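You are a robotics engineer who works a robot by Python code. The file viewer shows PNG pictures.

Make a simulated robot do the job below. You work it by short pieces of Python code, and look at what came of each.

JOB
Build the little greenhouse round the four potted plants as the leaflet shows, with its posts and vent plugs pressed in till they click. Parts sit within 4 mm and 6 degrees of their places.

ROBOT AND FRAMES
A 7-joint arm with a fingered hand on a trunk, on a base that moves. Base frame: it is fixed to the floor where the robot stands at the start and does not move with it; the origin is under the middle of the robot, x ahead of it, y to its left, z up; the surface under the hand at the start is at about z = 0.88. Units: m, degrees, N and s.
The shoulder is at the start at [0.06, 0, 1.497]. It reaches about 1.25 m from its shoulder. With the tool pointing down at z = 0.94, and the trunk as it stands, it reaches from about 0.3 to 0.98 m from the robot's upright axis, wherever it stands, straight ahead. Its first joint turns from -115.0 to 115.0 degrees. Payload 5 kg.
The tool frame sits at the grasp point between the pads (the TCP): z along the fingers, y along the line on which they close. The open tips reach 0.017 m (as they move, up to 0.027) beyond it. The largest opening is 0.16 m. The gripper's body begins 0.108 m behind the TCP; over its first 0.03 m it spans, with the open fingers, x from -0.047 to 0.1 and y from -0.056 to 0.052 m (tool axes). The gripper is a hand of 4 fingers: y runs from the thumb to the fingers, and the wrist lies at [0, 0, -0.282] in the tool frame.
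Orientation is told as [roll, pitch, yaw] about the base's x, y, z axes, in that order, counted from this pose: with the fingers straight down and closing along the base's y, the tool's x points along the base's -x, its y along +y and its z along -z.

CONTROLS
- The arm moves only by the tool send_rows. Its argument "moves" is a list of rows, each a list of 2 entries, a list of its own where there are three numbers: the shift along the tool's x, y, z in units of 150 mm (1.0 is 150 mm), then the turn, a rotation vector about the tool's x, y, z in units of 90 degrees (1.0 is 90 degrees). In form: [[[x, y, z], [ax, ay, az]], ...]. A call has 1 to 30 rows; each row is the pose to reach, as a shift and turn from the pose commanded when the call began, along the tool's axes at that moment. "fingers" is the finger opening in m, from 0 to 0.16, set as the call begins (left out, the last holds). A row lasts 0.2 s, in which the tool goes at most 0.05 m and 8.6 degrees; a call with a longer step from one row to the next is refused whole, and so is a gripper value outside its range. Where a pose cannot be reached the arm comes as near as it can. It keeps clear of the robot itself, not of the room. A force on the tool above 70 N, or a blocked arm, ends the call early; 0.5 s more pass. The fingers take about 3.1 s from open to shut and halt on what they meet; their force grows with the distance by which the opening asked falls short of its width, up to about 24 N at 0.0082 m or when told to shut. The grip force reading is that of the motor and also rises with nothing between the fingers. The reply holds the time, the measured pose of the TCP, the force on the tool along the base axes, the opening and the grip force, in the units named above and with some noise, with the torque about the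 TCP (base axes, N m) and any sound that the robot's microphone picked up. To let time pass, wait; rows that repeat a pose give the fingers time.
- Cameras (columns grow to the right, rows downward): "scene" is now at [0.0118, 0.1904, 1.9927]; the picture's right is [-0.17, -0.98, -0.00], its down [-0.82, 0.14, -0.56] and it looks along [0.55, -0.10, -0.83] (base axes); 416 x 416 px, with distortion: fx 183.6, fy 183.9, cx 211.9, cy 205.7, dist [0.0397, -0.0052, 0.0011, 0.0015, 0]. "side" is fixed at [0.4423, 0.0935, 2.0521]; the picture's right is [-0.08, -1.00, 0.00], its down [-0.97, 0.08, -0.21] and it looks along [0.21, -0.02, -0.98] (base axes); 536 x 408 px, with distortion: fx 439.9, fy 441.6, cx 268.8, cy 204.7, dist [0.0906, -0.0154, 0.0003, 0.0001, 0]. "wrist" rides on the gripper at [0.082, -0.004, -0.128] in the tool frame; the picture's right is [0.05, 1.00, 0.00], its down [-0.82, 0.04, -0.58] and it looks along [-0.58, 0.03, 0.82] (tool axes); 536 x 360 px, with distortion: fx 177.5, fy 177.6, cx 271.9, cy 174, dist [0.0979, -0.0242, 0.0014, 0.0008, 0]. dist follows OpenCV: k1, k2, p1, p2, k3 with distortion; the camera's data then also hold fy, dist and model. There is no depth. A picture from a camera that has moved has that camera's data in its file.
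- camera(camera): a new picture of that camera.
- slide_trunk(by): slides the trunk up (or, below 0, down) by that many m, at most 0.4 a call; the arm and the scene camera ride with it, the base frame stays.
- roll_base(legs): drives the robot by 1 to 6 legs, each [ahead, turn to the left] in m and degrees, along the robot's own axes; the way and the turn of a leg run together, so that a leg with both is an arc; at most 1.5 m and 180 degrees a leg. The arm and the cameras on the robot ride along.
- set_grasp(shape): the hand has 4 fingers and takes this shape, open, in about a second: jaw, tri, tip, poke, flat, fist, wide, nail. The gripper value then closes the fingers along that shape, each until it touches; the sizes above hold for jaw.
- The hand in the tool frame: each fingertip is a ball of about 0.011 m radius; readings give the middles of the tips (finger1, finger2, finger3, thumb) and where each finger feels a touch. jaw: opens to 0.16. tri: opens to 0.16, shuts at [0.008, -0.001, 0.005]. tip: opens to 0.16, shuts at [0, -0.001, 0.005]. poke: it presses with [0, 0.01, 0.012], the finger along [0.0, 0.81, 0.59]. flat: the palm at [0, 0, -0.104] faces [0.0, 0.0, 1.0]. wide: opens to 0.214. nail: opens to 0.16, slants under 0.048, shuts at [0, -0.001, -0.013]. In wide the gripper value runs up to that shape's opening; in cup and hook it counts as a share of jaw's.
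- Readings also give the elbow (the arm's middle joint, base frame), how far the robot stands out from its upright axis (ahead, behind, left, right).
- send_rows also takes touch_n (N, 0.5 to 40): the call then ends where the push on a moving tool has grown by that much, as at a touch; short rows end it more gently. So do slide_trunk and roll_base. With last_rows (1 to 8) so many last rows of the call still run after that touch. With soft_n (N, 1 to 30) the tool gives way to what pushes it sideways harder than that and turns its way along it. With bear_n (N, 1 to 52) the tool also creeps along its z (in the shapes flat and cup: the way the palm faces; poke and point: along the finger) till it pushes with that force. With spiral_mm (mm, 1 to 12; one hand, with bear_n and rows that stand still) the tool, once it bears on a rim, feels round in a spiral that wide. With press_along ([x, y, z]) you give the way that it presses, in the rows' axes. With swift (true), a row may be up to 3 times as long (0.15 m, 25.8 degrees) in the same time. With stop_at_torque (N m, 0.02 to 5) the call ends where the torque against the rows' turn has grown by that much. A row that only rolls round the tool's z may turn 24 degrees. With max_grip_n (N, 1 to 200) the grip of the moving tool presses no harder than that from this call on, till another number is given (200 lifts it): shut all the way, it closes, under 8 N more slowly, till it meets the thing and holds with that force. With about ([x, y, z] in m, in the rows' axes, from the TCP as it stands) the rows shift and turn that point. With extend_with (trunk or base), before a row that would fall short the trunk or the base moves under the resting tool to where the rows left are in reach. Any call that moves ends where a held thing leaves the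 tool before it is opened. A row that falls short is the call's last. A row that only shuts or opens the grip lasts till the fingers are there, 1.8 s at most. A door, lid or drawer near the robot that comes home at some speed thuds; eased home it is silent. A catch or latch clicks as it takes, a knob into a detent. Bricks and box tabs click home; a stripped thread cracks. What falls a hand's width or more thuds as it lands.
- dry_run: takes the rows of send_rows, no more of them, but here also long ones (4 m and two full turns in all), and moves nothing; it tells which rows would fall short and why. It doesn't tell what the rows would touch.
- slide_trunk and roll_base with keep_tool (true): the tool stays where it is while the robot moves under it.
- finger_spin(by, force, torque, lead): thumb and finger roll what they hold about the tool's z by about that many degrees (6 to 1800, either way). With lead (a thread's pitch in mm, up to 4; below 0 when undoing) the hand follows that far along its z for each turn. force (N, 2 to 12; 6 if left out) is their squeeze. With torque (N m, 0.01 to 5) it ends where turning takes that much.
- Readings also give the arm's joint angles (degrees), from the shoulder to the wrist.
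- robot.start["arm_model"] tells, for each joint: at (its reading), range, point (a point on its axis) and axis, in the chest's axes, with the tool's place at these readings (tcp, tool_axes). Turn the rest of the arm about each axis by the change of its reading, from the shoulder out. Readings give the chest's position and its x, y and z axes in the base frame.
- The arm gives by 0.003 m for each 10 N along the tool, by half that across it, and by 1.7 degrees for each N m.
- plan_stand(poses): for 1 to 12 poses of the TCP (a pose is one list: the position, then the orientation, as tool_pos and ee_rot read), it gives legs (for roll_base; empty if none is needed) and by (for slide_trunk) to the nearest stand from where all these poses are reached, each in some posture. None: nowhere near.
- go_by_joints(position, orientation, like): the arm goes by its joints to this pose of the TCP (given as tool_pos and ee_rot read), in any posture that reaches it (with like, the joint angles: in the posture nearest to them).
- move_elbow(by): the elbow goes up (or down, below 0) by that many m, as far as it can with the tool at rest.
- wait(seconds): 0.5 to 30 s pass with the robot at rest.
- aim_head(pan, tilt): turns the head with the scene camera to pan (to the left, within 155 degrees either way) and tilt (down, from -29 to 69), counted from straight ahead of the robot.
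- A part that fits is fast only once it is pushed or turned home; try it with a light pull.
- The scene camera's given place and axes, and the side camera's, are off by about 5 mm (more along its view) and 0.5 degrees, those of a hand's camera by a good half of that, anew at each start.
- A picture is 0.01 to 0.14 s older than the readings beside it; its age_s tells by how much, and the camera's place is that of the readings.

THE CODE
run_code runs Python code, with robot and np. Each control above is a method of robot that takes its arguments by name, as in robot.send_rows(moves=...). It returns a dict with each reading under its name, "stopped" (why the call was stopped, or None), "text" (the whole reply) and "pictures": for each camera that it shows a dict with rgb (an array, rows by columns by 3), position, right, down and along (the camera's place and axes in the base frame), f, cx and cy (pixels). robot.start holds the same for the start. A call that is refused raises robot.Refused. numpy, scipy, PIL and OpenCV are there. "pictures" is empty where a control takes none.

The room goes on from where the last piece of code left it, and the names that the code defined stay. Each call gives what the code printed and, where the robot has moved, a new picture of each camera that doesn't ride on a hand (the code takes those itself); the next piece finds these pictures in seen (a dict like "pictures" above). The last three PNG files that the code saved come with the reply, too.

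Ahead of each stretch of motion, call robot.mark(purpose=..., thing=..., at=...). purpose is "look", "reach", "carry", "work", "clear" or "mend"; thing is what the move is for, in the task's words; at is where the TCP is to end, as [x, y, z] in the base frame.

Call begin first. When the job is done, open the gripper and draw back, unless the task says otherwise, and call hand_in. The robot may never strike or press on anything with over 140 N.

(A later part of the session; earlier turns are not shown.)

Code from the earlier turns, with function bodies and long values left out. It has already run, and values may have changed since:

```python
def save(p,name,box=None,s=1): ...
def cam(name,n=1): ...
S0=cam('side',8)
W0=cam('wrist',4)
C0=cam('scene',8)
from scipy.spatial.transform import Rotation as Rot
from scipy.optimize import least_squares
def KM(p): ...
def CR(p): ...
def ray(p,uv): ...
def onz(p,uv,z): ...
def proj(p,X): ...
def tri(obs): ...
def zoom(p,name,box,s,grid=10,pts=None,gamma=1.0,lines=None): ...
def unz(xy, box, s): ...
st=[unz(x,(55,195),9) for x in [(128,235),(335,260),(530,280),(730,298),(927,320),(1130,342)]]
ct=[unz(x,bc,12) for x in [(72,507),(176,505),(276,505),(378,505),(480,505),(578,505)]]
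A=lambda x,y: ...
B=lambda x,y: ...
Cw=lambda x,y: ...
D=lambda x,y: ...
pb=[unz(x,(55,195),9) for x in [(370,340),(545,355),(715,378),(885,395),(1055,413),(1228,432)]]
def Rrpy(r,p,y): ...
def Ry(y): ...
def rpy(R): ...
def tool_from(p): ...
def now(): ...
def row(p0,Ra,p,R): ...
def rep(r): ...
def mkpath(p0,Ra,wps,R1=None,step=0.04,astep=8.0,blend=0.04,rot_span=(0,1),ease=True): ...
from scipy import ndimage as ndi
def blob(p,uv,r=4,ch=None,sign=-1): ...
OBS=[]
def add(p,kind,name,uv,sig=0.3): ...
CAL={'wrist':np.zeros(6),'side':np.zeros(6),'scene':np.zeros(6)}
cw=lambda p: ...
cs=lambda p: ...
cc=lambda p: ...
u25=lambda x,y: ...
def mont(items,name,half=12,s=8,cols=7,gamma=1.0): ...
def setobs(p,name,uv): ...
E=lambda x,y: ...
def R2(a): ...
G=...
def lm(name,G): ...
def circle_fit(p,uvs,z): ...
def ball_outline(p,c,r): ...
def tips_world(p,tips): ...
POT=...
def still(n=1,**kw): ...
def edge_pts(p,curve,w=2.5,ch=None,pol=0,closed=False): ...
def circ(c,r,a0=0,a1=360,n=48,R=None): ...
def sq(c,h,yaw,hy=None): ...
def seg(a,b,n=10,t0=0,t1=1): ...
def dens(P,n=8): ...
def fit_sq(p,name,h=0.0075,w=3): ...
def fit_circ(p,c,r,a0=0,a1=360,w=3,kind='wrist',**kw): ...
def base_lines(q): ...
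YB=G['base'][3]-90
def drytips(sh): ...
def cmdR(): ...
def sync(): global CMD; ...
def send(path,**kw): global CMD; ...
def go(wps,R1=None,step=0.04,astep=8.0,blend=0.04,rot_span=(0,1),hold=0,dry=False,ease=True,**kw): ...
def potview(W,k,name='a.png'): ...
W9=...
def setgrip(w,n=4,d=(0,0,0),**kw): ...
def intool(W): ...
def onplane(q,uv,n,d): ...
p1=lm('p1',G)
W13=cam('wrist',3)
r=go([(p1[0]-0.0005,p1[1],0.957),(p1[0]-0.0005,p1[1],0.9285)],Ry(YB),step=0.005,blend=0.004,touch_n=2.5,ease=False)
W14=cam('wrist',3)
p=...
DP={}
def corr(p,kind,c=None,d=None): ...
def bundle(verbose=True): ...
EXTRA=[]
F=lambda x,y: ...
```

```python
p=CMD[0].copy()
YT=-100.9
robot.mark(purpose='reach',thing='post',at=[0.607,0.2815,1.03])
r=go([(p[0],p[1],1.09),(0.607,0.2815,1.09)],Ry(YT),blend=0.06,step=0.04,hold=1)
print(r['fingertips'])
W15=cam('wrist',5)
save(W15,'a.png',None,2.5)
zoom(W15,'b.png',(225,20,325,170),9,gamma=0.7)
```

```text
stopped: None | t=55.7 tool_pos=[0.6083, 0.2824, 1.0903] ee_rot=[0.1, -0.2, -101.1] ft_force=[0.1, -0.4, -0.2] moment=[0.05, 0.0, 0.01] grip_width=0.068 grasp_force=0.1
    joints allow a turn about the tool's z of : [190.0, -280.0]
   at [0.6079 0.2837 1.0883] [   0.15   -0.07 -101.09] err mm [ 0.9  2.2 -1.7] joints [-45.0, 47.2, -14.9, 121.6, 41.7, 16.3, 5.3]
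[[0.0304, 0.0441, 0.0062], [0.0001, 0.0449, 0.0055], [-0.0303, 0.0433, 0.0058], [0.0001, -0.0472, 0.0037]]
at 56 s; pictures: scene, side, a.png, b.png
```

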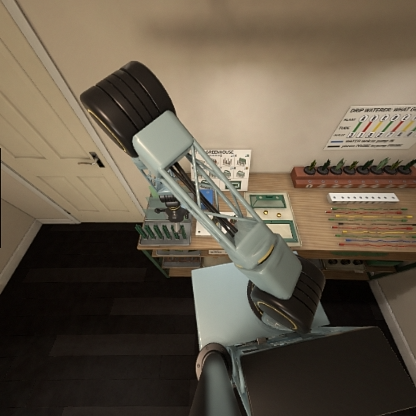

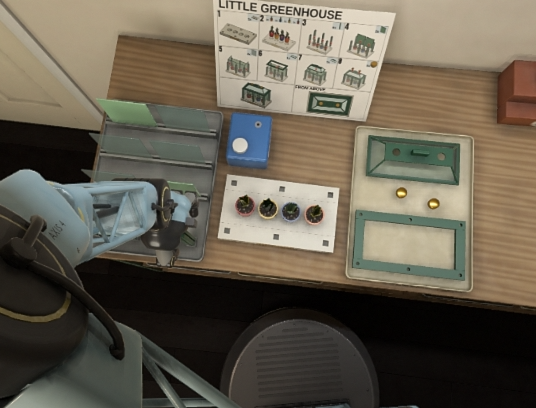

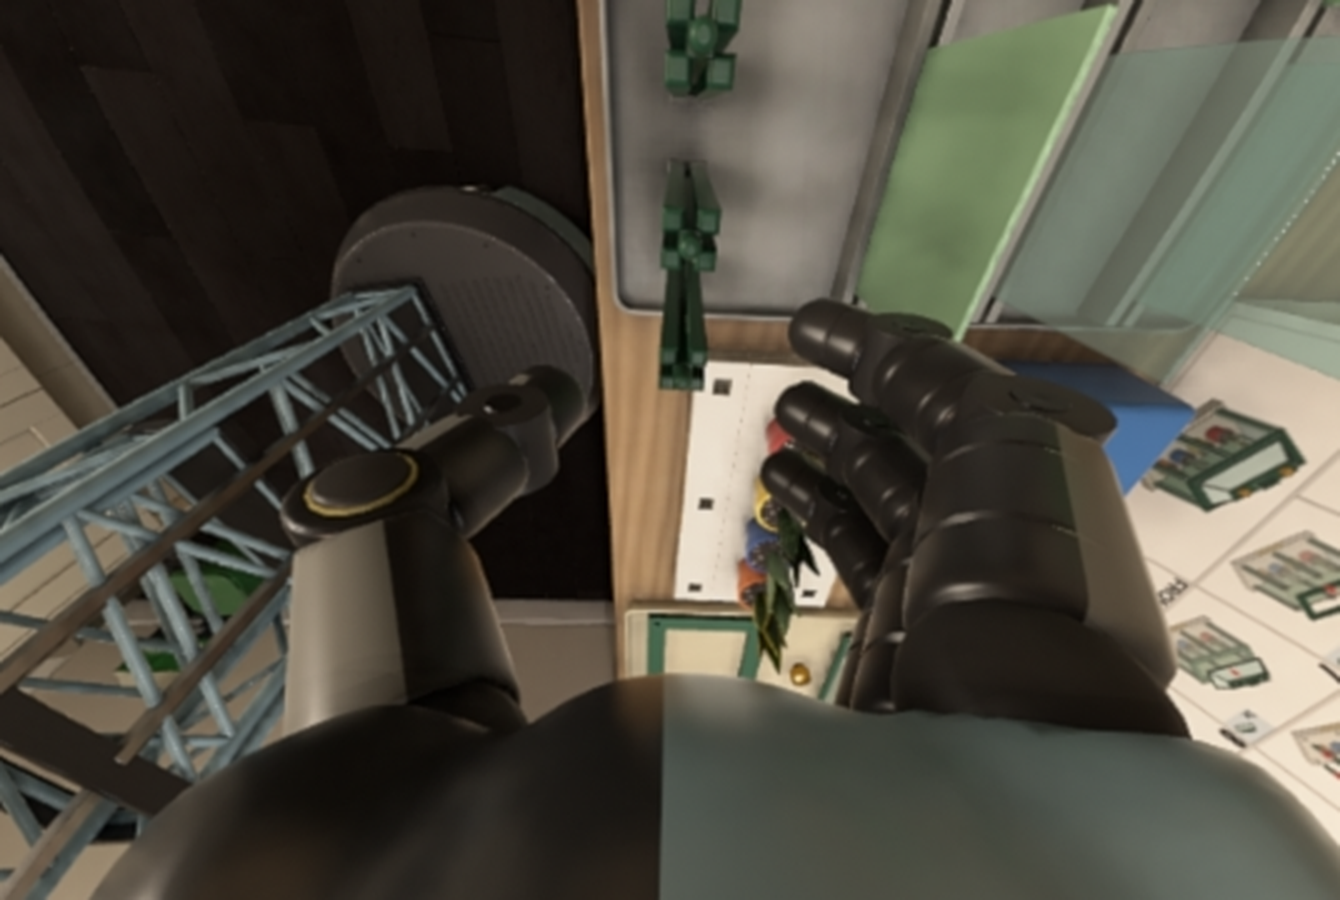

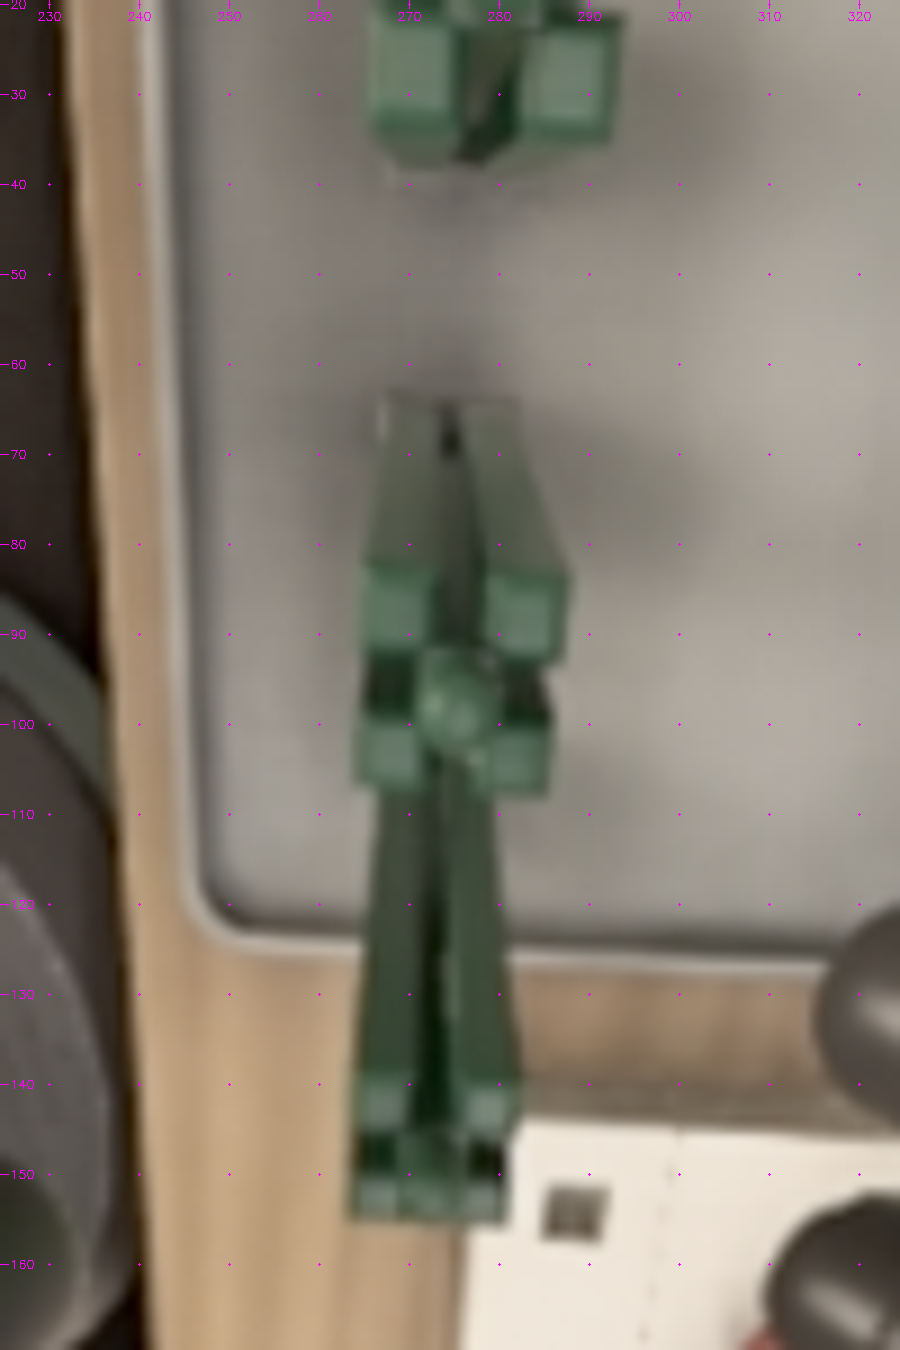

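```python
for n in('hFL','hFM','hFR'):
    uv=blob(W15,proj(cw(W15),lm(n,G)),6 if n=='hFL' else 4); print(uv-proj(cw(W15),lm(n,G))); add(W15,'wrist',n,uv,0.3)
bundle()
H=lambda x,y:unz((x,y),(225,20),9)
po2=[H(397,610),H(525,612),H(390,758),H(512,762)]; po1=[H(385,1105),H(486,1107),H(378,1197),H(482,1198)]; po3=[H(413,75),H(567,82)]
q=cw(W15)
for z in (1.035,1.04,1.045):
    a,b,c=onz(q,po1,z),onz(q,po2,z),onz(q,po3,z)
    print(z,a.mean(0),b.mean(0),np.linalg.norm(a.mean(0)-b.mean(0)),'w',np.linalg.norm(a[0]-a[1]),np.linalg.norm(b[0]-b[1]),np.linalg.norm(b[0]-b[2]),np.linalg.norm(c[0]-c[1]),c.mean(0)-b[2:].mean(0))
print(tri([(q,np.mean(po1,0)),(cs(S0),st[5])]),tri([(q,np.mean(po2,0)),(cs(S0),st[4])]))
zoom(W15,'a.png',(255,0,305,45),20,gamma=0.7,grid=5)
zoom(W15,'b.png',(440,140,536,330),7,grid=0)
S2=cam('side',6); zoom(S2,'c.png',(210,165,350,260),9,lines=[proj(cs(S2),circ(lm('p'+k,G)+[0,0,0.0315],0.0255)) for k in '1234'])
```

```text
[-0.1172 -0.8976]
[-0.153 -0.722]
[-0.1911 -0.6911]
wrist rot deg [ 0.09 -0.05 -0.18] mm [-0.1  0.4 -4.9] sd [0.1  0.09 0.1 ] [0.8 1.8 2.6]
side rot deg [-0.03  0.1   0.06] mm [0.7 0.7 3.8] sd [0.17 0.15 0.1 ] [3.1 3.5 3.5]
scene rot deg [-0.59  0.05  0.41] mm [0.1 2.1 4.1] sd [0.2  0.17 0.32] [3.6 4.  5.9]
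base [  0.6656   0.0468   0.9037 -11.8212] sd [0.0007 0.0007 0.0031 0.1023]
frame [  0.5576  -0.2851   0.8939 -10.6871] sd [0.0006 0.0006 0.0032 0.1238]
dim [0.065  0.06   0.0117] sd [0.0001 0.0001 0.0002]
rms 0.3514209979822964 dp mm rms 0.410749032272427
1.035 [0.6079 0.2733 1.035 ] [0.6178 0.3274 1.035 ] 0.054958200259308886 w 0.01274820356389362 0.013350656088701715 0.014443421150960674 0.013463286409712177 [0.0104 0.0544 0.    ]
1.04 [0.6083 0.2758 1.04  ] [0.6179 0.3284 1.04  ] 0.053477633877422555 w 0.01240476870727376 0.012990991243641394 0.014054317364908043 0.013100587319241927 [0.0102 0.053  0.    ]
1.045 [0.6086 0.2784 1.045 ] [0.618  0.3295 1.045 ] 0.05199706749553617 w 0.012061333850653935 0.012631326398581064 0.013665213578855357 0.012737888228771897 [0.0099 0.0515 0.    ]
(array([0.6086, 0.2809, 1.0495]), [array([-0.3, -0.1]), array([ 0. , -0.2])]) (array([0.6179, 0.3311, 1.0513]), [array([-0.2, -0.1]), array([ 0. , -0.1])])
at 56 s; pictures: a.png, b.png, c.png
```

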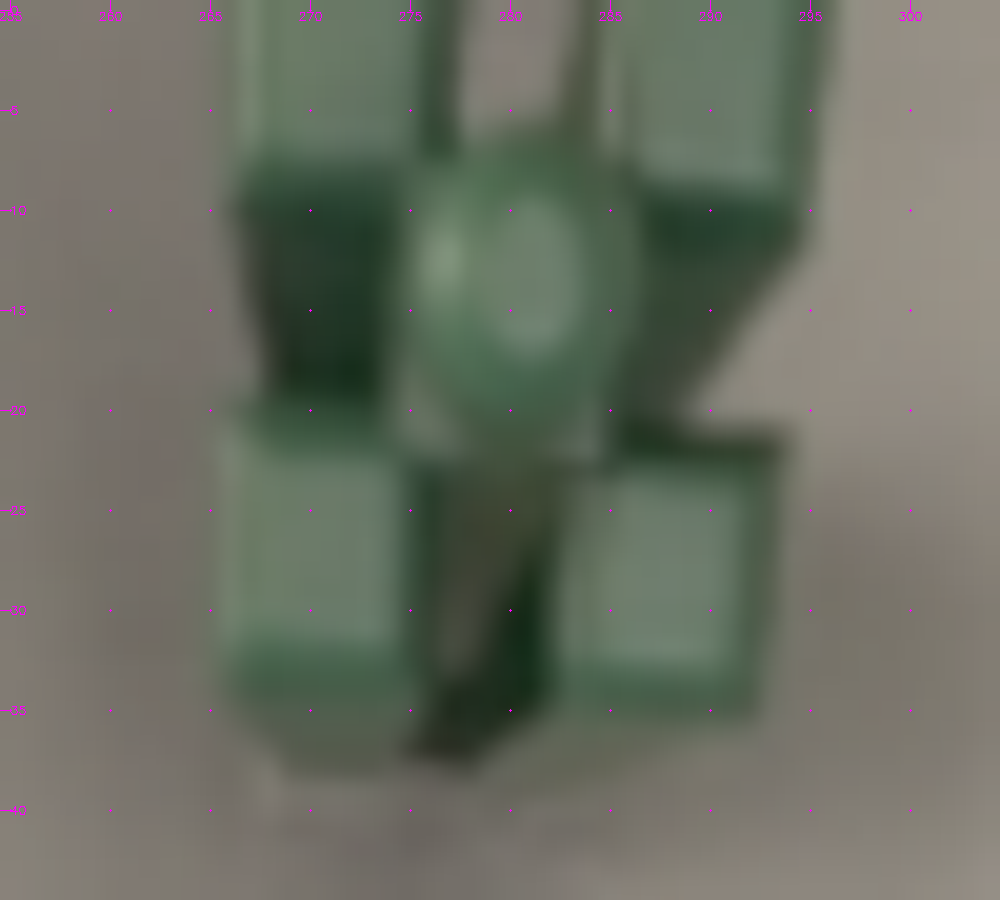

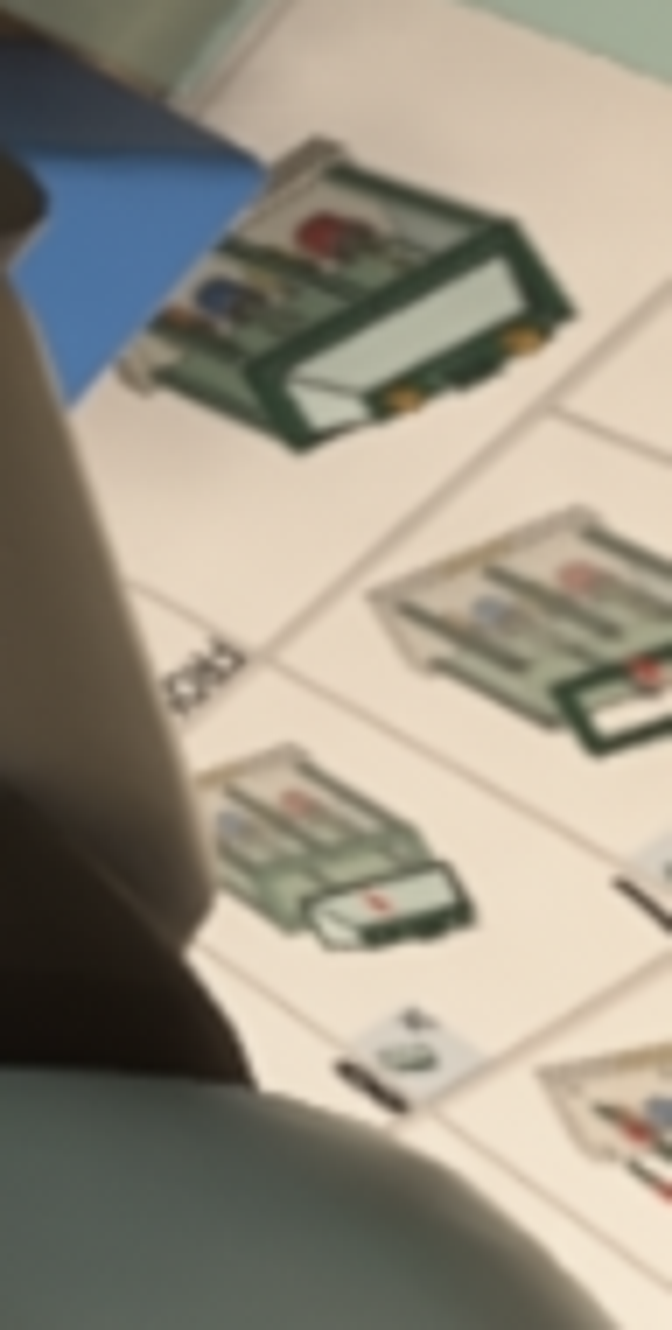

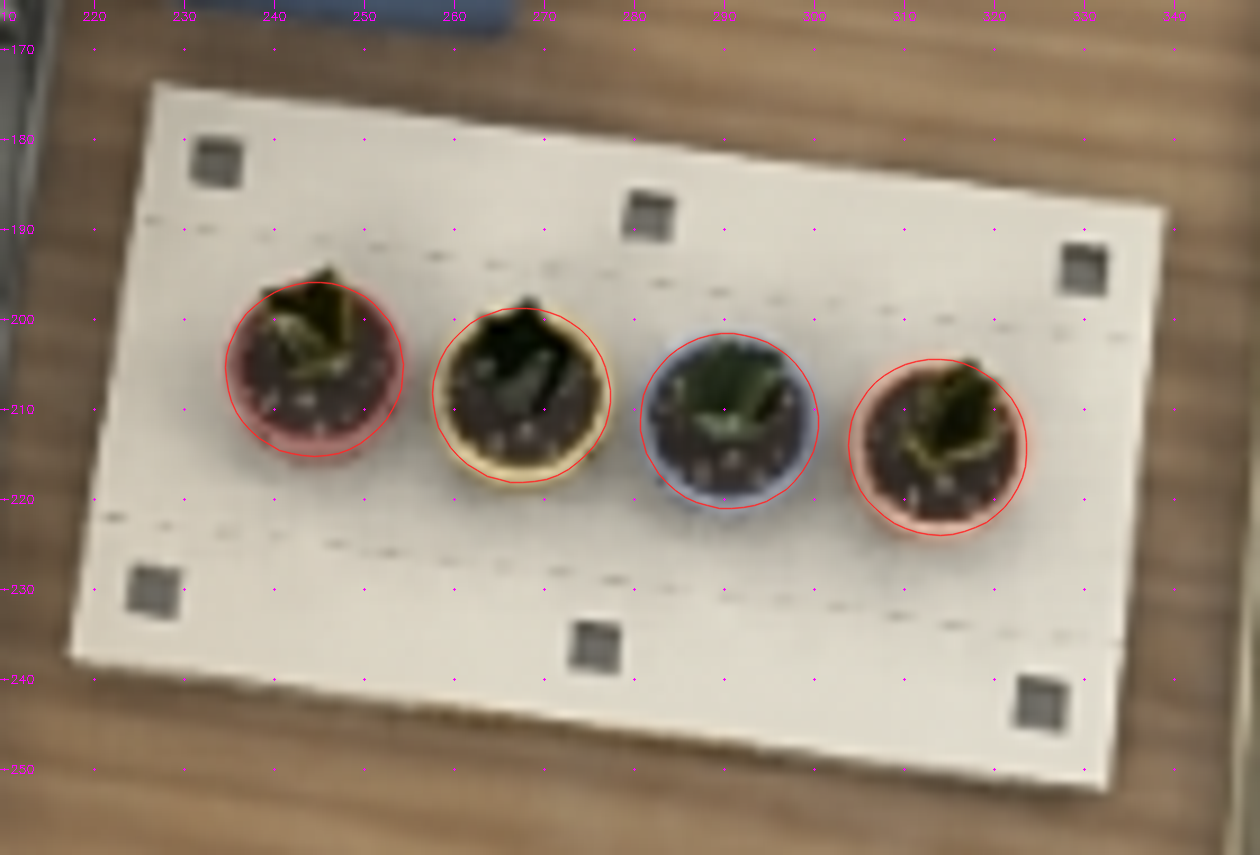

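```python
def Rx(a): return Rot.from_euler('x',a,degrees=True).as_matrix()
def Ryy(a): return Rot.from_euler('y',a,degrees=True).as_matrix()
RP=Ry(YT)@Rx(-3.0)
def tcp_for(pt,R,off): return np.array(pt)-R@np.array(off)
OFFP=np.array([0,0.0008,0.005])
t=tcp_for((0.6084,0.2811,1.030),RP,OFFP); print(t)
r=go([t],RP,step=0.018,fingers=0.042,hold=1)
W16=cam('wrist',4); q=cw(W16)
zoom(W16,'a.png',(210,40,340,200),7,gamma=0.7,lines=[proj(q,dens(sq((0.6084,0.2811,1.05),0.01,-10.9)))])
print(r['fingertips'])
```

```text
[0.6074 0.2813 1.035 ]
stopped: None | t=57.3 tool_pos=[0.6082, 0.2815, 1.0354] ee_rot=[2.9, -0.2, -101.0] ft_force=[0.5, -0.6, -0.2] moment=[0.0, 0.03, 0.02] grip_width=0.0434 grasp_force=0.1
    joints allow a turn about the tool's z of : [200.0, -290.0]
   at [0.6085 0.2808 1.035 ] [   3.     -0.13 -101.07] err mm [ 1.2 -0.5  0. ] joints [-40.9, 52.5, -8.9, 120.9, 43.7, 6.9, 3.2]
[[0.0297, 0.0314, 0.0059], [0.0, 0.0309, 0.0061], [-0.0296, 0.032, 0.006], [0.0003, -0.0332, 0.004]]
at 57 s; pictures: scene, side, a.png
```

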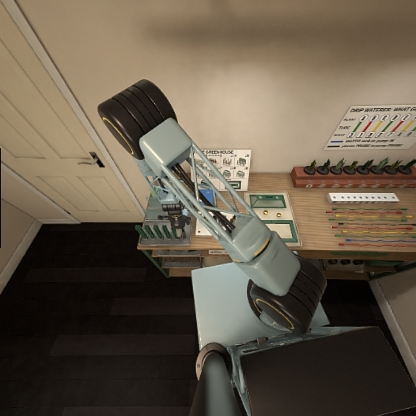

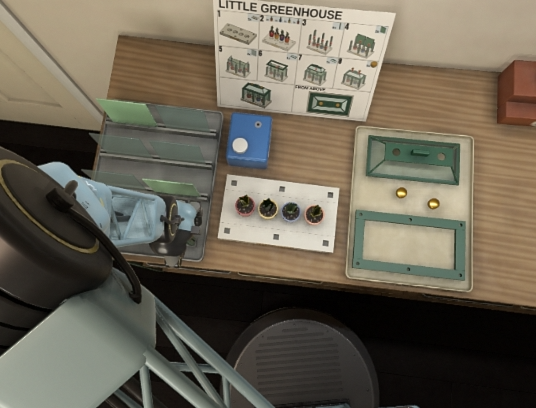

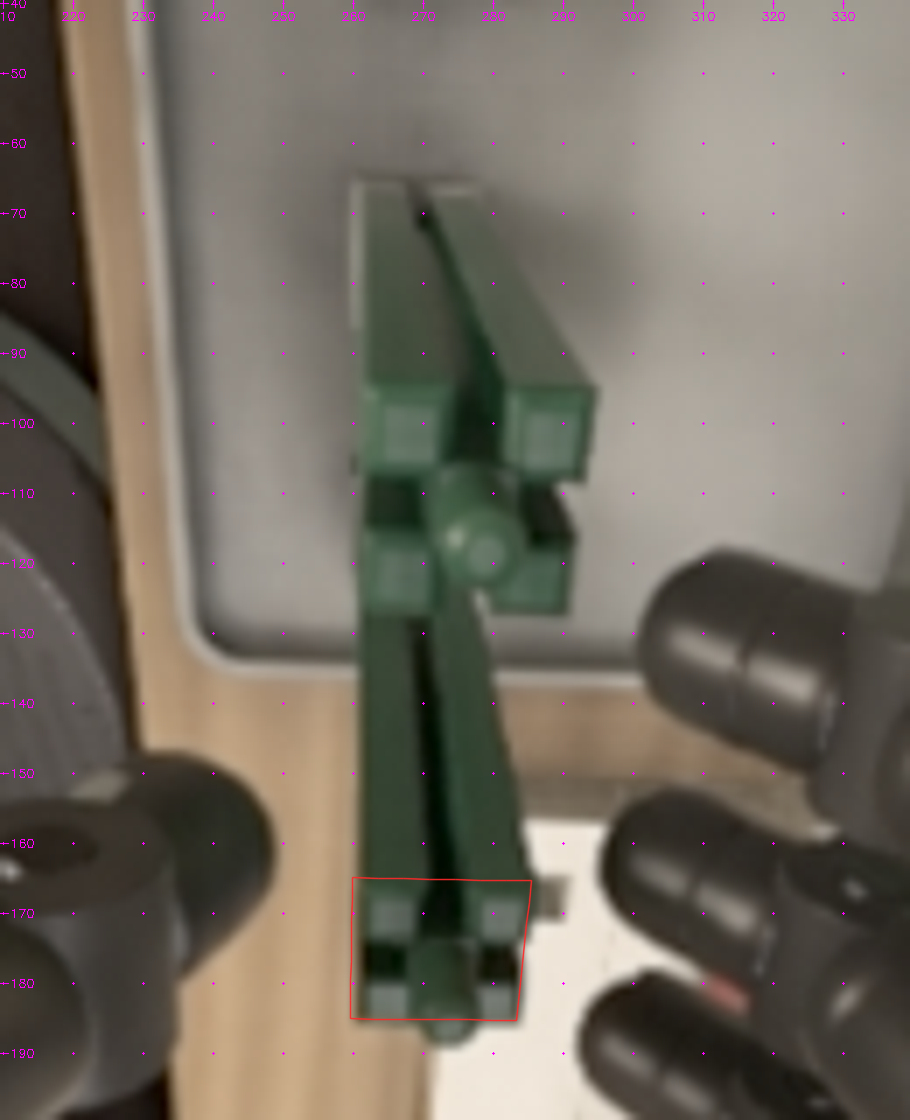

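```python
J=lambda x,y:unz((x,y),(210,40),7)
po1b=[J(392,916),J(502,917),J(390,1000),J(496,1001)]; po2b=[J(409,429),J(549,430),J(401,571),J(533,573)]
for A_,B_ in ((po1,po1b),(po2,po2b)):
    X=np.array([tri([(cw(W15),a),(cw(W16),b)])[0] for a,b in zip(A_,B_)]); print(X.mean(0),X[:,2])
    X=onz(cw(W16),B_,1.05); print('  z=1.05',X.mean(0),np.linalg.norm(X[0]-X[1]),np.linalg.norm(X[0]-X[2]), np.degrees(np.arctan2(*(X[1]+X[3]-X[0]-X[2])[1::-1])))
r=setgrip(0.010,5,(0,0,-0.0003))
W17=cam('wrist',4)
zoom(W17,'a.png',(210,40,340,200),7,gamma=0.7)
```

```text
[0.6092 0.2832 1.0545] [1.0533 1.0555 1.0536 1.0555]
  z=1.05 [0.6091 0.2798 1.05  ] 0.012533878018295912 0.012078992988380437 -10.70770686481417
[0.6182 0.3309 1.0517] [1.0552 1.0559 1.0462 1.0493]
  z=1.05 [0.6186 0.3307 1.05  ] 0.012382716814109743 0.012470992269596309 -9.545012746125014
stopped: None | t=59.7 tool_pos=[0.6079, 0.281, 1.0357] ee_rot=[2.9, -0.2, -101.0] ft_force=[0.4, 0.2, 1.3] moment=[-0.07, 0.02, 0.02] grip_width=0.0125 grasp_force=6.2
    touch : [None, [-0.0014, 0.0125, 0.0054], None, [-0.0003, -0.0074, 0.0038]]
    joints allow a turn about the tool's z of : [200.0, -290.0]
   at [0.6082 0.2802 1.0353] [   3.02   -0.13 -101.05] err mm [ 0.9 -1.1  0.6] joints [-40.8, 52.5, -8.8, 120.9, 43.7, 6.8, 3.2]
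   tips [[0.031, 0.0123, 0.0054], [-0.0008, 0.0203, 0.0071], [-0.0307, 0.0115, 0.0054], [0.0007, -0.0173, 0.0038]]
at 60 s; pictures: scene, side, a.png
```

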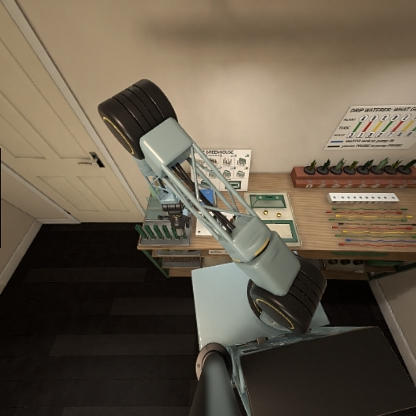

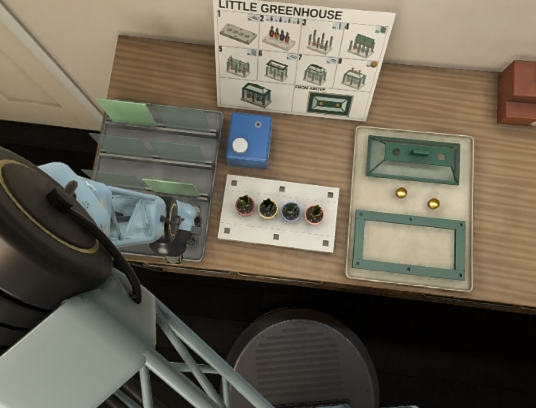

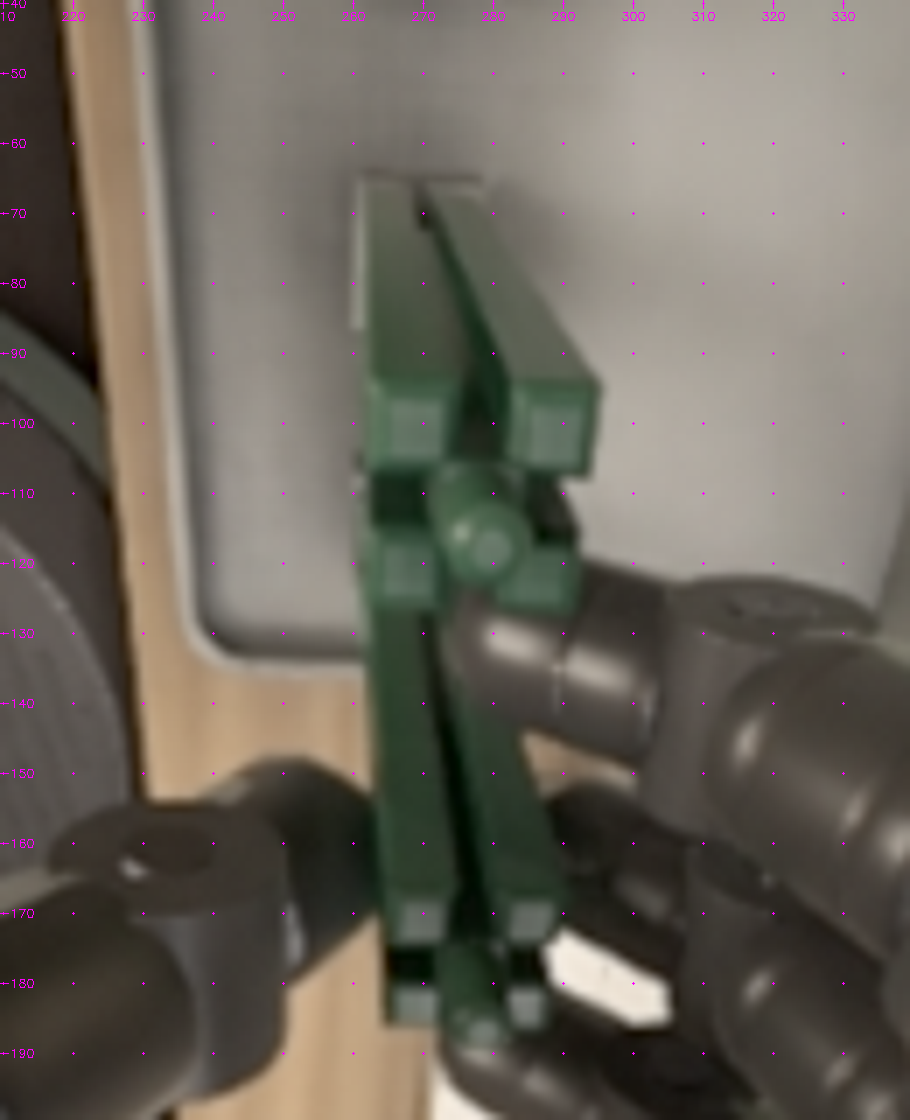

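```python
YB=G['base'][3]-90
RB=Ry(YB)@Rx(-3.0)
OFFP=np.array([0,0.0025,0.005])
h=lm('hBR',G); t=tcp_for((h[0],h[1],1.068),RB,OFFP)
robot.mark(purpose='carry',thing='post',at=[t[0],t[1],1.037])
p=CMD[0].copy()
r=go([(p[0]+0.001,p[1],1.18),(t[0],t[1],1.18),t],RB,blend=[0.08,0.05],step=0.04,rot_span=(0.2,0.8),hold=2)
print(r['fingertips'])
W18=cam('wrist',5)
zoom(W18,'a.png',(210,70,340,200),8,gamma=0.7)
save(W18,'b.png',None,2.5)
```

```text
stopped: None | t=63.6 tool_pos=[0.6972, -0.0925, 1.0737] ee_rot=[3.1, -0.4, -101.9] ft_force=[0.1, 0.5, -0.2] moment=[-0.01, 0.01, 0.03] grip_width=0.0118 grasp_force=6.2
    mean force : [0.55, -0.11, -0.94]
    touch : [None, [0.0001, 0.0108, 0.0072], None, [-0.0004, -0.0093, 0.0046]]
    joints allow a turn about the tool's z of : [240.0, -240.0]
   at [ 0.6978 -0.0932  1.0716] [   3.06   -0.33 -101.85] err mm [-2.1  0.  -1.2] joints [2.0, 48.6, -8.8, 120.7, 37.2, 10.0, -32.3]
[[0.031, 0.0123, 0.0054], [0.0003, 0.0189, 0.0069], [-0.0303, 0.0127, 0.0054], [0.0001, -0.019, 0.0038]]
at 64 s; pictures: scene, side, a.png, b.png
```

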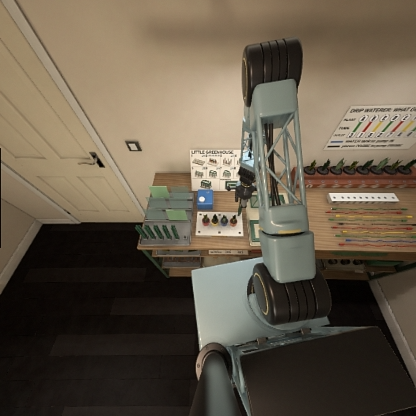

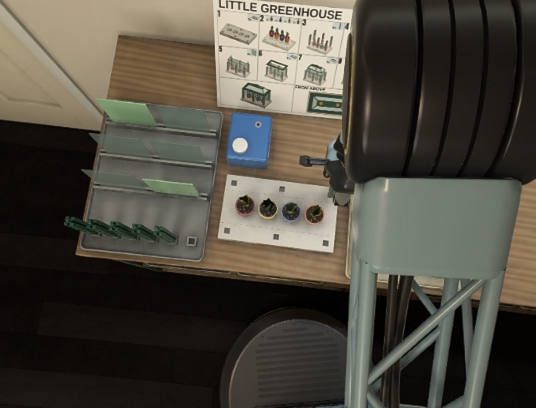

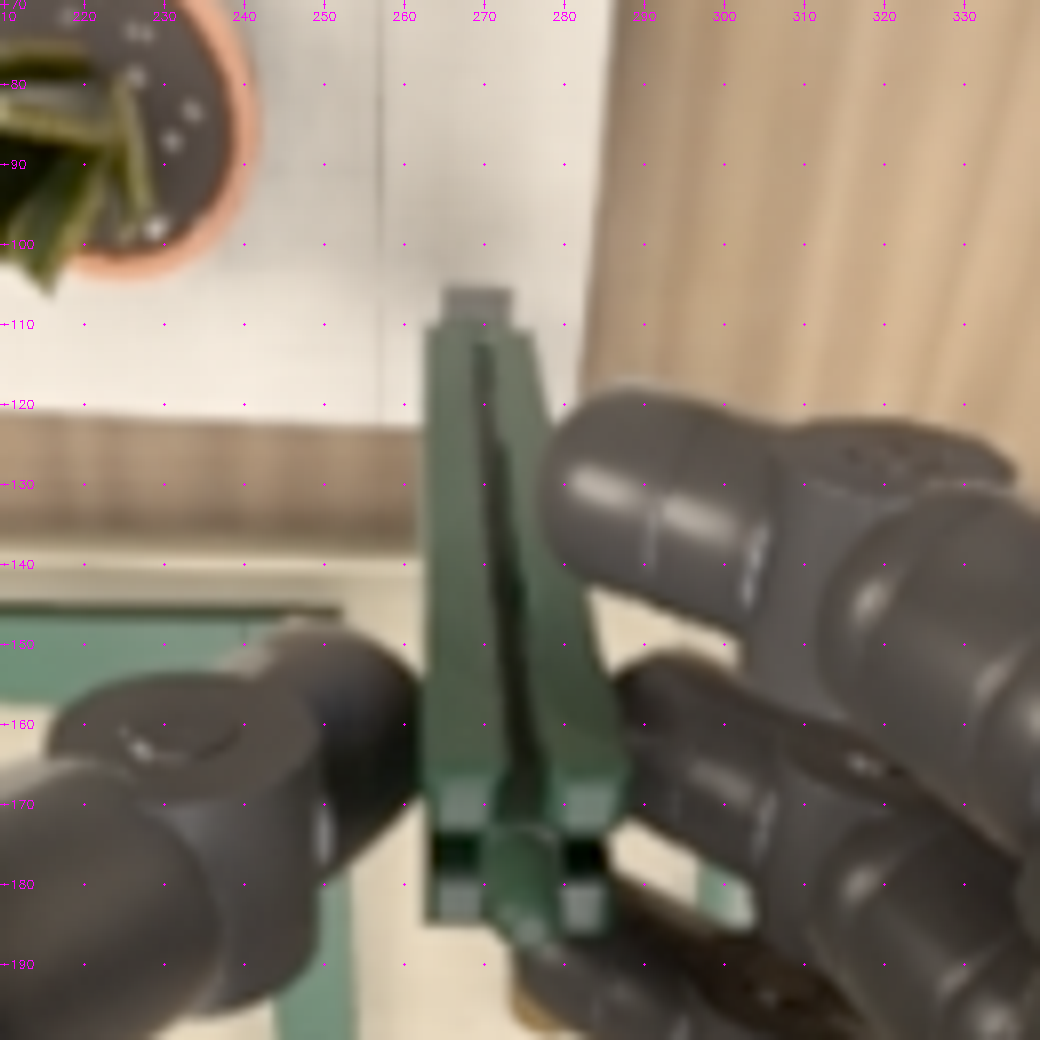

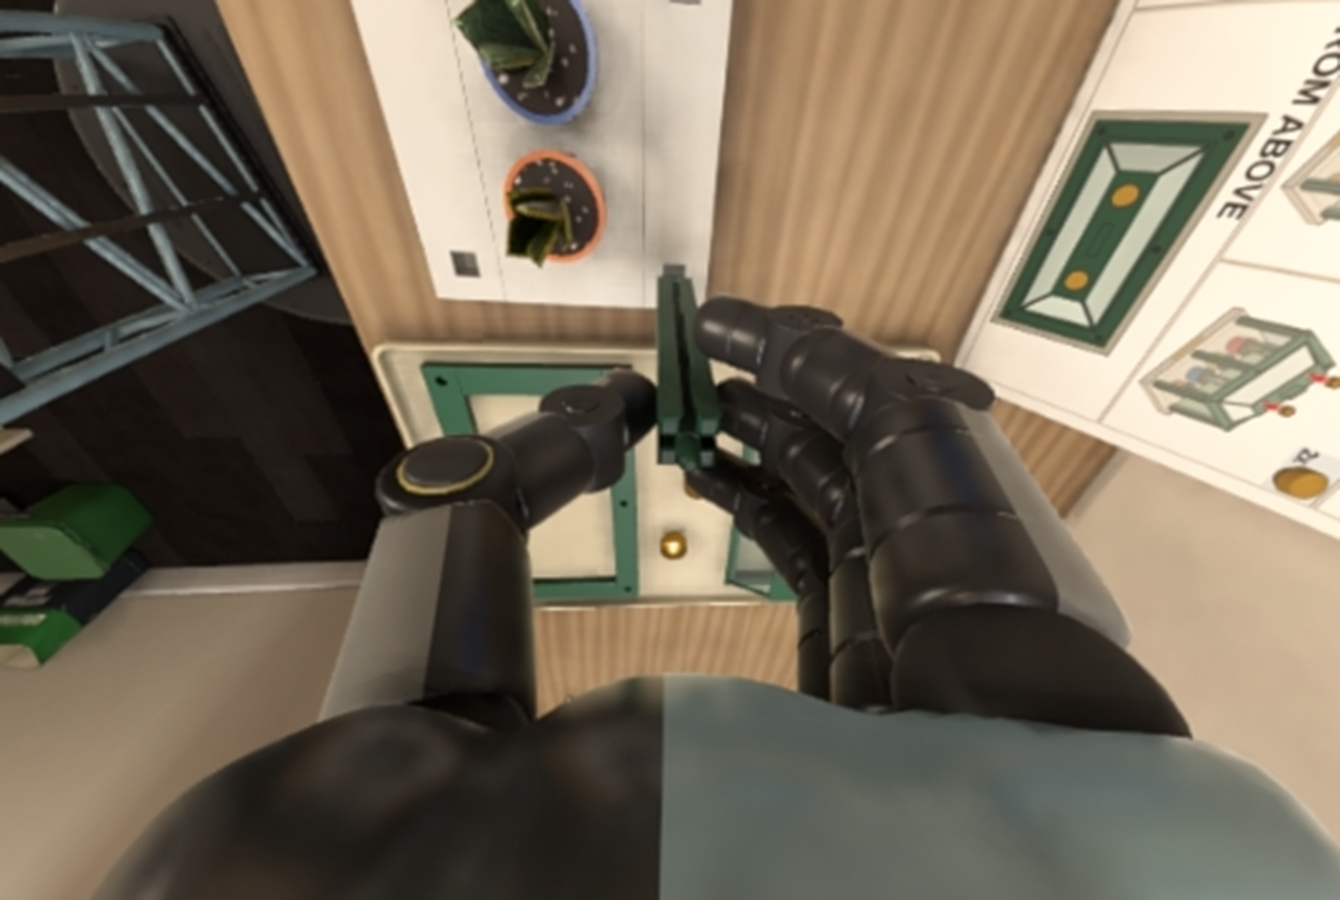

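```python
K=lambda x,y:unz((x,y),(210,70),8)
uv,c,hh=fit_sq(W18,'hFR',w=2); print((c-lm('hFR',G))*1e3,hh); add(W18,'wrist','hFR',uv,0.25)
q=cw(W18)
top=[K(467,800),K(588,802),K(461,901),K(582,903)]
tp,R=tool_from(W18); print(tp)
Rb=R2(G['base'][3]); h=lm('hBR',G)
def rel(X,h): return ((np.array(X)-h)@Rb*1e3).round(1)
for z in (tp[2]+0.014,tp[2]+0.016,tp[2]+0.018):
    X=onz(q,top,z); print('top',z,rel(X.mean(0),h),np.linalg.norm(X[0]-X[1]),np.linalg.norm(X[0]-X[2]))
for L in (0.145,0.15,0.155):
    X=onz(q,[K(425,326),K(531,333)],tp[2]+0.016-L); print('body bottom',L,rel(X.mean(0),h),np.linalg.norm(X[0]-X[1]))
X=onz(q,[K(444,287),K(513,289)],h[2]); print('hole edge',rel(X.mean(0),h),np.linalg.norm(X[0]-X[1]))
zoom(W18,'a.png',(255,98,290,128),30,gamma=1.3,grid=5)
C2=cam('scene',6); u,v=proj(cc(C2),h); zoom(C2,'b.png',(int(u)-25,int(v)-40,int(u)+25,int(v)+10),18,lines=[proj(cc(C2),[h,h+[0,0,0.18]])])
```

```text
[-0.1327 -0.802   0.    ] (np.float64(0.007061198887931353), np.float64(0.00717518403761156))
[ 0.6978 -0.0932  1.0716]
top 1.085646889411932 [ -2.4  -1.4 181.9] 0.01215558167277214 0.012812772090755545
top 1.087646889411932 [ -2.6   0.1 183.9] 0.01194802956635612 0.012593998698576258
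top 1.089646889411932 [ -2.8   1.5 185.9] 0.011740477459940212 0.01237522530639695
body bottom 0.145 [-2.1  9.2 38.9] 0.018940376321096783
body bottom 0.15 [-1.8  7.7 33.9] 0.019304428353877575
body bottom 0.155 [-1.6  6.3 28.9] 0.019668480386658582
hole edge [-0.3  5.9  0. ] 0.013899596336939211
at 64 s; pictures: a.png, b.png
```

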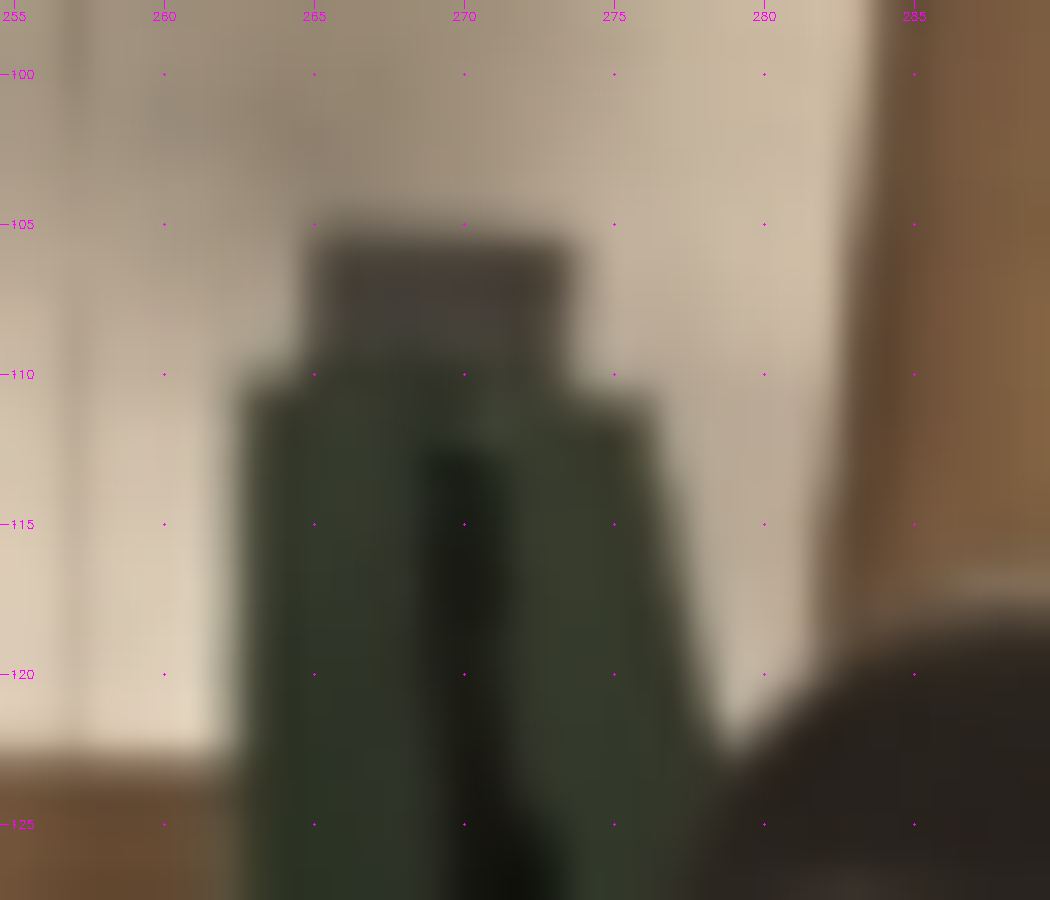

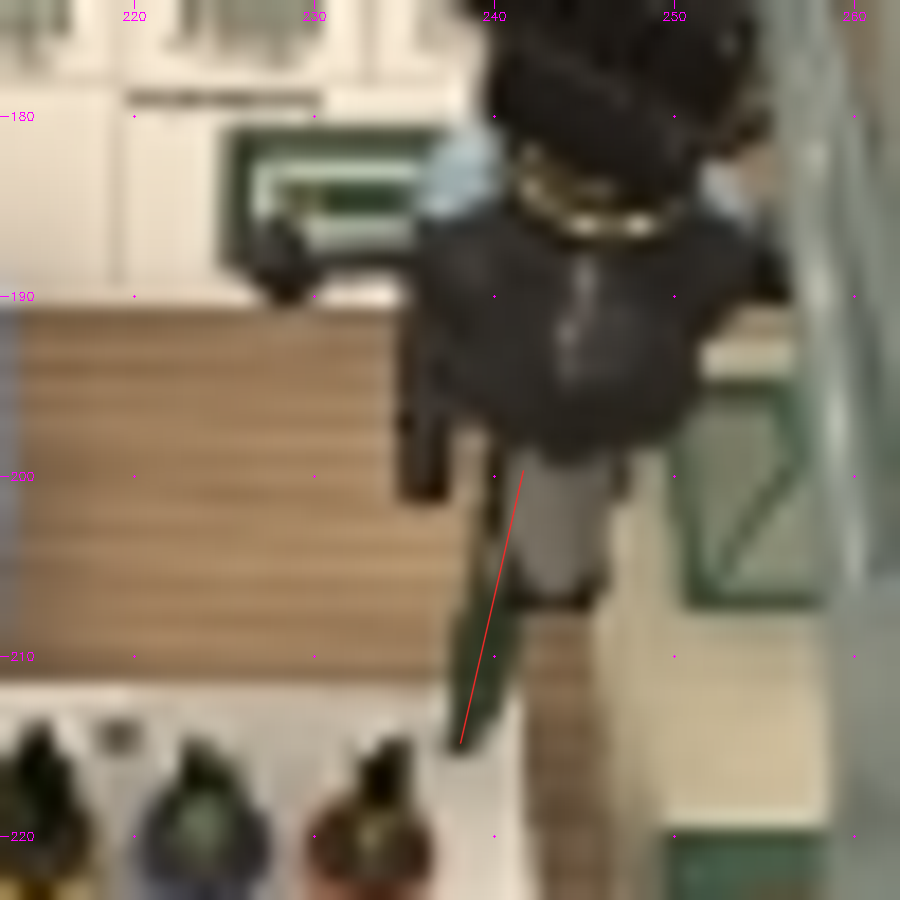

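```python
def camT():
    q=corr(W0,'wrist',d=np.zeros(6)); tp,R=tool_from(W0)
    q['position']=R.T@(q['position']-tp)
    for k in('right','down','along'): q[k]=R.T@q[k]
    return q
def samp(p,u,v,ch=None):
    g=p['rgb'].astype(float)
    g=g.mean(2) if ch is None else g[...,ch]
    return ndi.map_coordinates(g,[np.atleast_1d(v),np.atleast_1d(u)],order=3,mode='nearest')
def cross(p,a,b,ch=0):
    """half-level crossing between the levels at the ends a and b (px)"""
    P=seg(a,b,121); g=samp(p,P[:,0],P[:,1],ch); lo,hi=g[:10].mean(),g[-10:].mean(); s=(g-lo)/(hi-lo)
    i=np.argmax(s>0.5); return P[i]
def post_bottom(W,guess=(269.5,110.7)):
    u,v=guess
    for it in range(2):
        l=cross(W,(u-10,v+3),(u-4,v+3)); r=cross(W,(u+10.5,v+3),(u+4.5,v+3))
        u=(l[0]+r[0])/2-0.35
        bl=cross(W,(l[0]+1.2,v-2.5),(l[0]+1.2,v+2.5)); br=cross(W,(r[0]-1.9,v-2.5),(r[0]-1.9,v+2.5))
        v=(bl[1]+br[1])/2
    return np.array([u,v]),r[0]-l[0],(bl[1],br[1])
print(post_bottom(W18))
QT=camT()
Rb=R2(G['base'][3])
def foot_in_tool(uvb,uvtop,ztop=-0.016,L=0.15):
    T=onplane(QT,uvtop,(0,0,1),ztop); Bt=onplane(QT,uvb,(0,0,1),ztop+L)-[0.0098,0,0]
    ax=(Bt-T)/np.linalg.norm(Bt-T)
    return T,Bt,Bt+ax*0.016,ax
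T,Bt,Ft,ax=foot_in_tool(post_bottom(W18)[0],np.mean(top,0)); print(T,Bt,Ft,'axis world',RB@ax)
t=np.array([h[0],h[1],h[2]+0.004])-RB@Ft; print(t,CMD[0])
r=go([t],RB,step=0.004,ease=False,touch_n=2)
W19=cam('wrist',5)
def hole_edge(W,u=269,v=107):
    e=cross(W,(u,v-3.5),(u,v+1.5)); l=cross(W,(u-7,e[1]+1.3),(u-1,e[1]+1.3)); r=cross(W,(u+7,e[1]+1.3),(u+1,e[1]+1.3))
    return np.array([(l[0]+r[0])/2,e[1]])
print(post_bottom(W19))
zoom(W19,'a.png',(255,98,290,128),30,gamma=1.2,grid=5)
```

```text
(array([269.15  , 110.4708]), np.float64(14.149999999999977), (np.float64(110.1375), np.float64(110.80416666666666)))
[ 0.0006  0.003  -0.016 ] [-0.0005 -0.0044  0.134 ] [-0.0006 -0.0052  0.15  ] axis world [ 0.001  -0.0082 -1.    ]
[ 0.7001 -0.0926  1.0577] [ 0.6999 -0.0932  1.0729]
stopped: None | t=65.0 tool_pos=[0.6988, -0.0938, 1.0586] ee_rot=[3.1, 0.3, -101.7] ft_force=[0.0, 0.1, -0.2] moment=[-0.01, 0.0, 0.02] grip_width=0.0118 grasp_force=5.9
    touch : [None, [0.0003, 0.0109, 0.0071], None, [0.0003, -0.0088, 0.0049]]
    joints allow a turn about the tool's z of : [240.0, -240.0]
   at [ 0.6993 -0.094   1.0571] [   3.09    0.19 -101.77] err mm [-0.8 -1.4 -0.6] joints [3.9, 50.2, -7.0, 119.9, 37.2, 8.8, -33.0]
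(array([269.125 , 109.7833]), np.float64(14.199999999999989), (np.float64(109.3875), np.float64(110.17916666666667)))
at 65 s; pictures: scene, side, a.png
```

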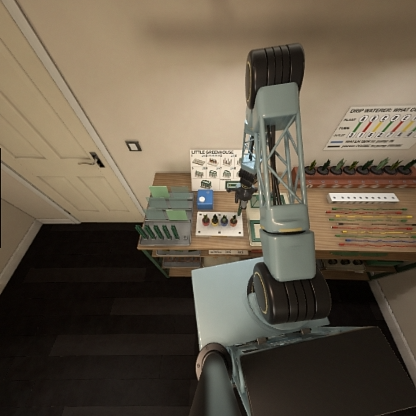

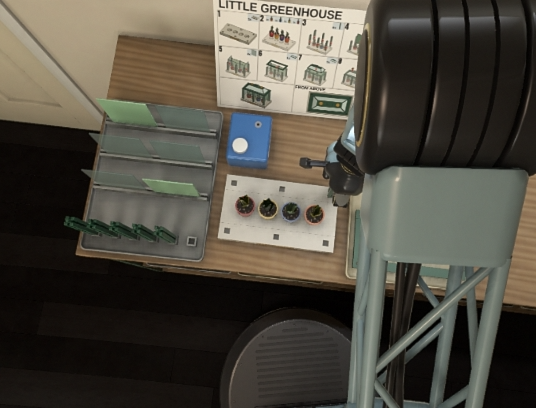

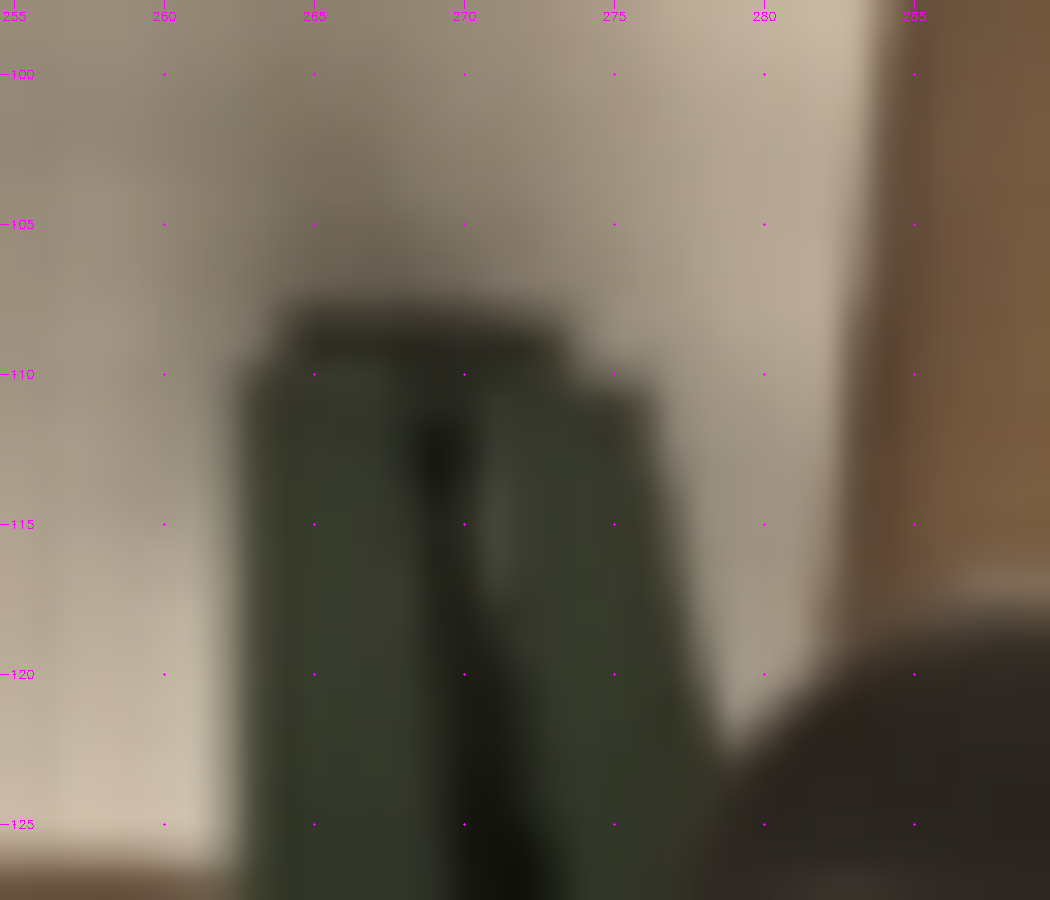

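```python
q=cw(W19); tp,R=tool_from(W19)
he=hole_edge(W19,268.5,108.3); print(he)
Xh=onz(q,he,h[2])-Rb@[0,0.0072,0]
print('hole seen',rel(Xh,h))
uv,c,hh=fit_sq(W19,'hFR',w=2); print('hFR',rel(c,lm('hFR',G)),hh)
Fw=tp+R@Ft; print('foot',rel(Fw,h),'foot-hole',rel(Fw,Xh))
```

```text
[268.55  107.675]
hole seen [-0.5  0.4  0. ]
hFR [-0.  -0.7  0. ] (np.float64(0.007241102197303772), np.float64(0.007096919807637415))
foot [-0.3 -1.   3.4] foot-hole [ 0.2 -1.4  3.4]
at 65 s; pictures: none, as the robot has not moved
```

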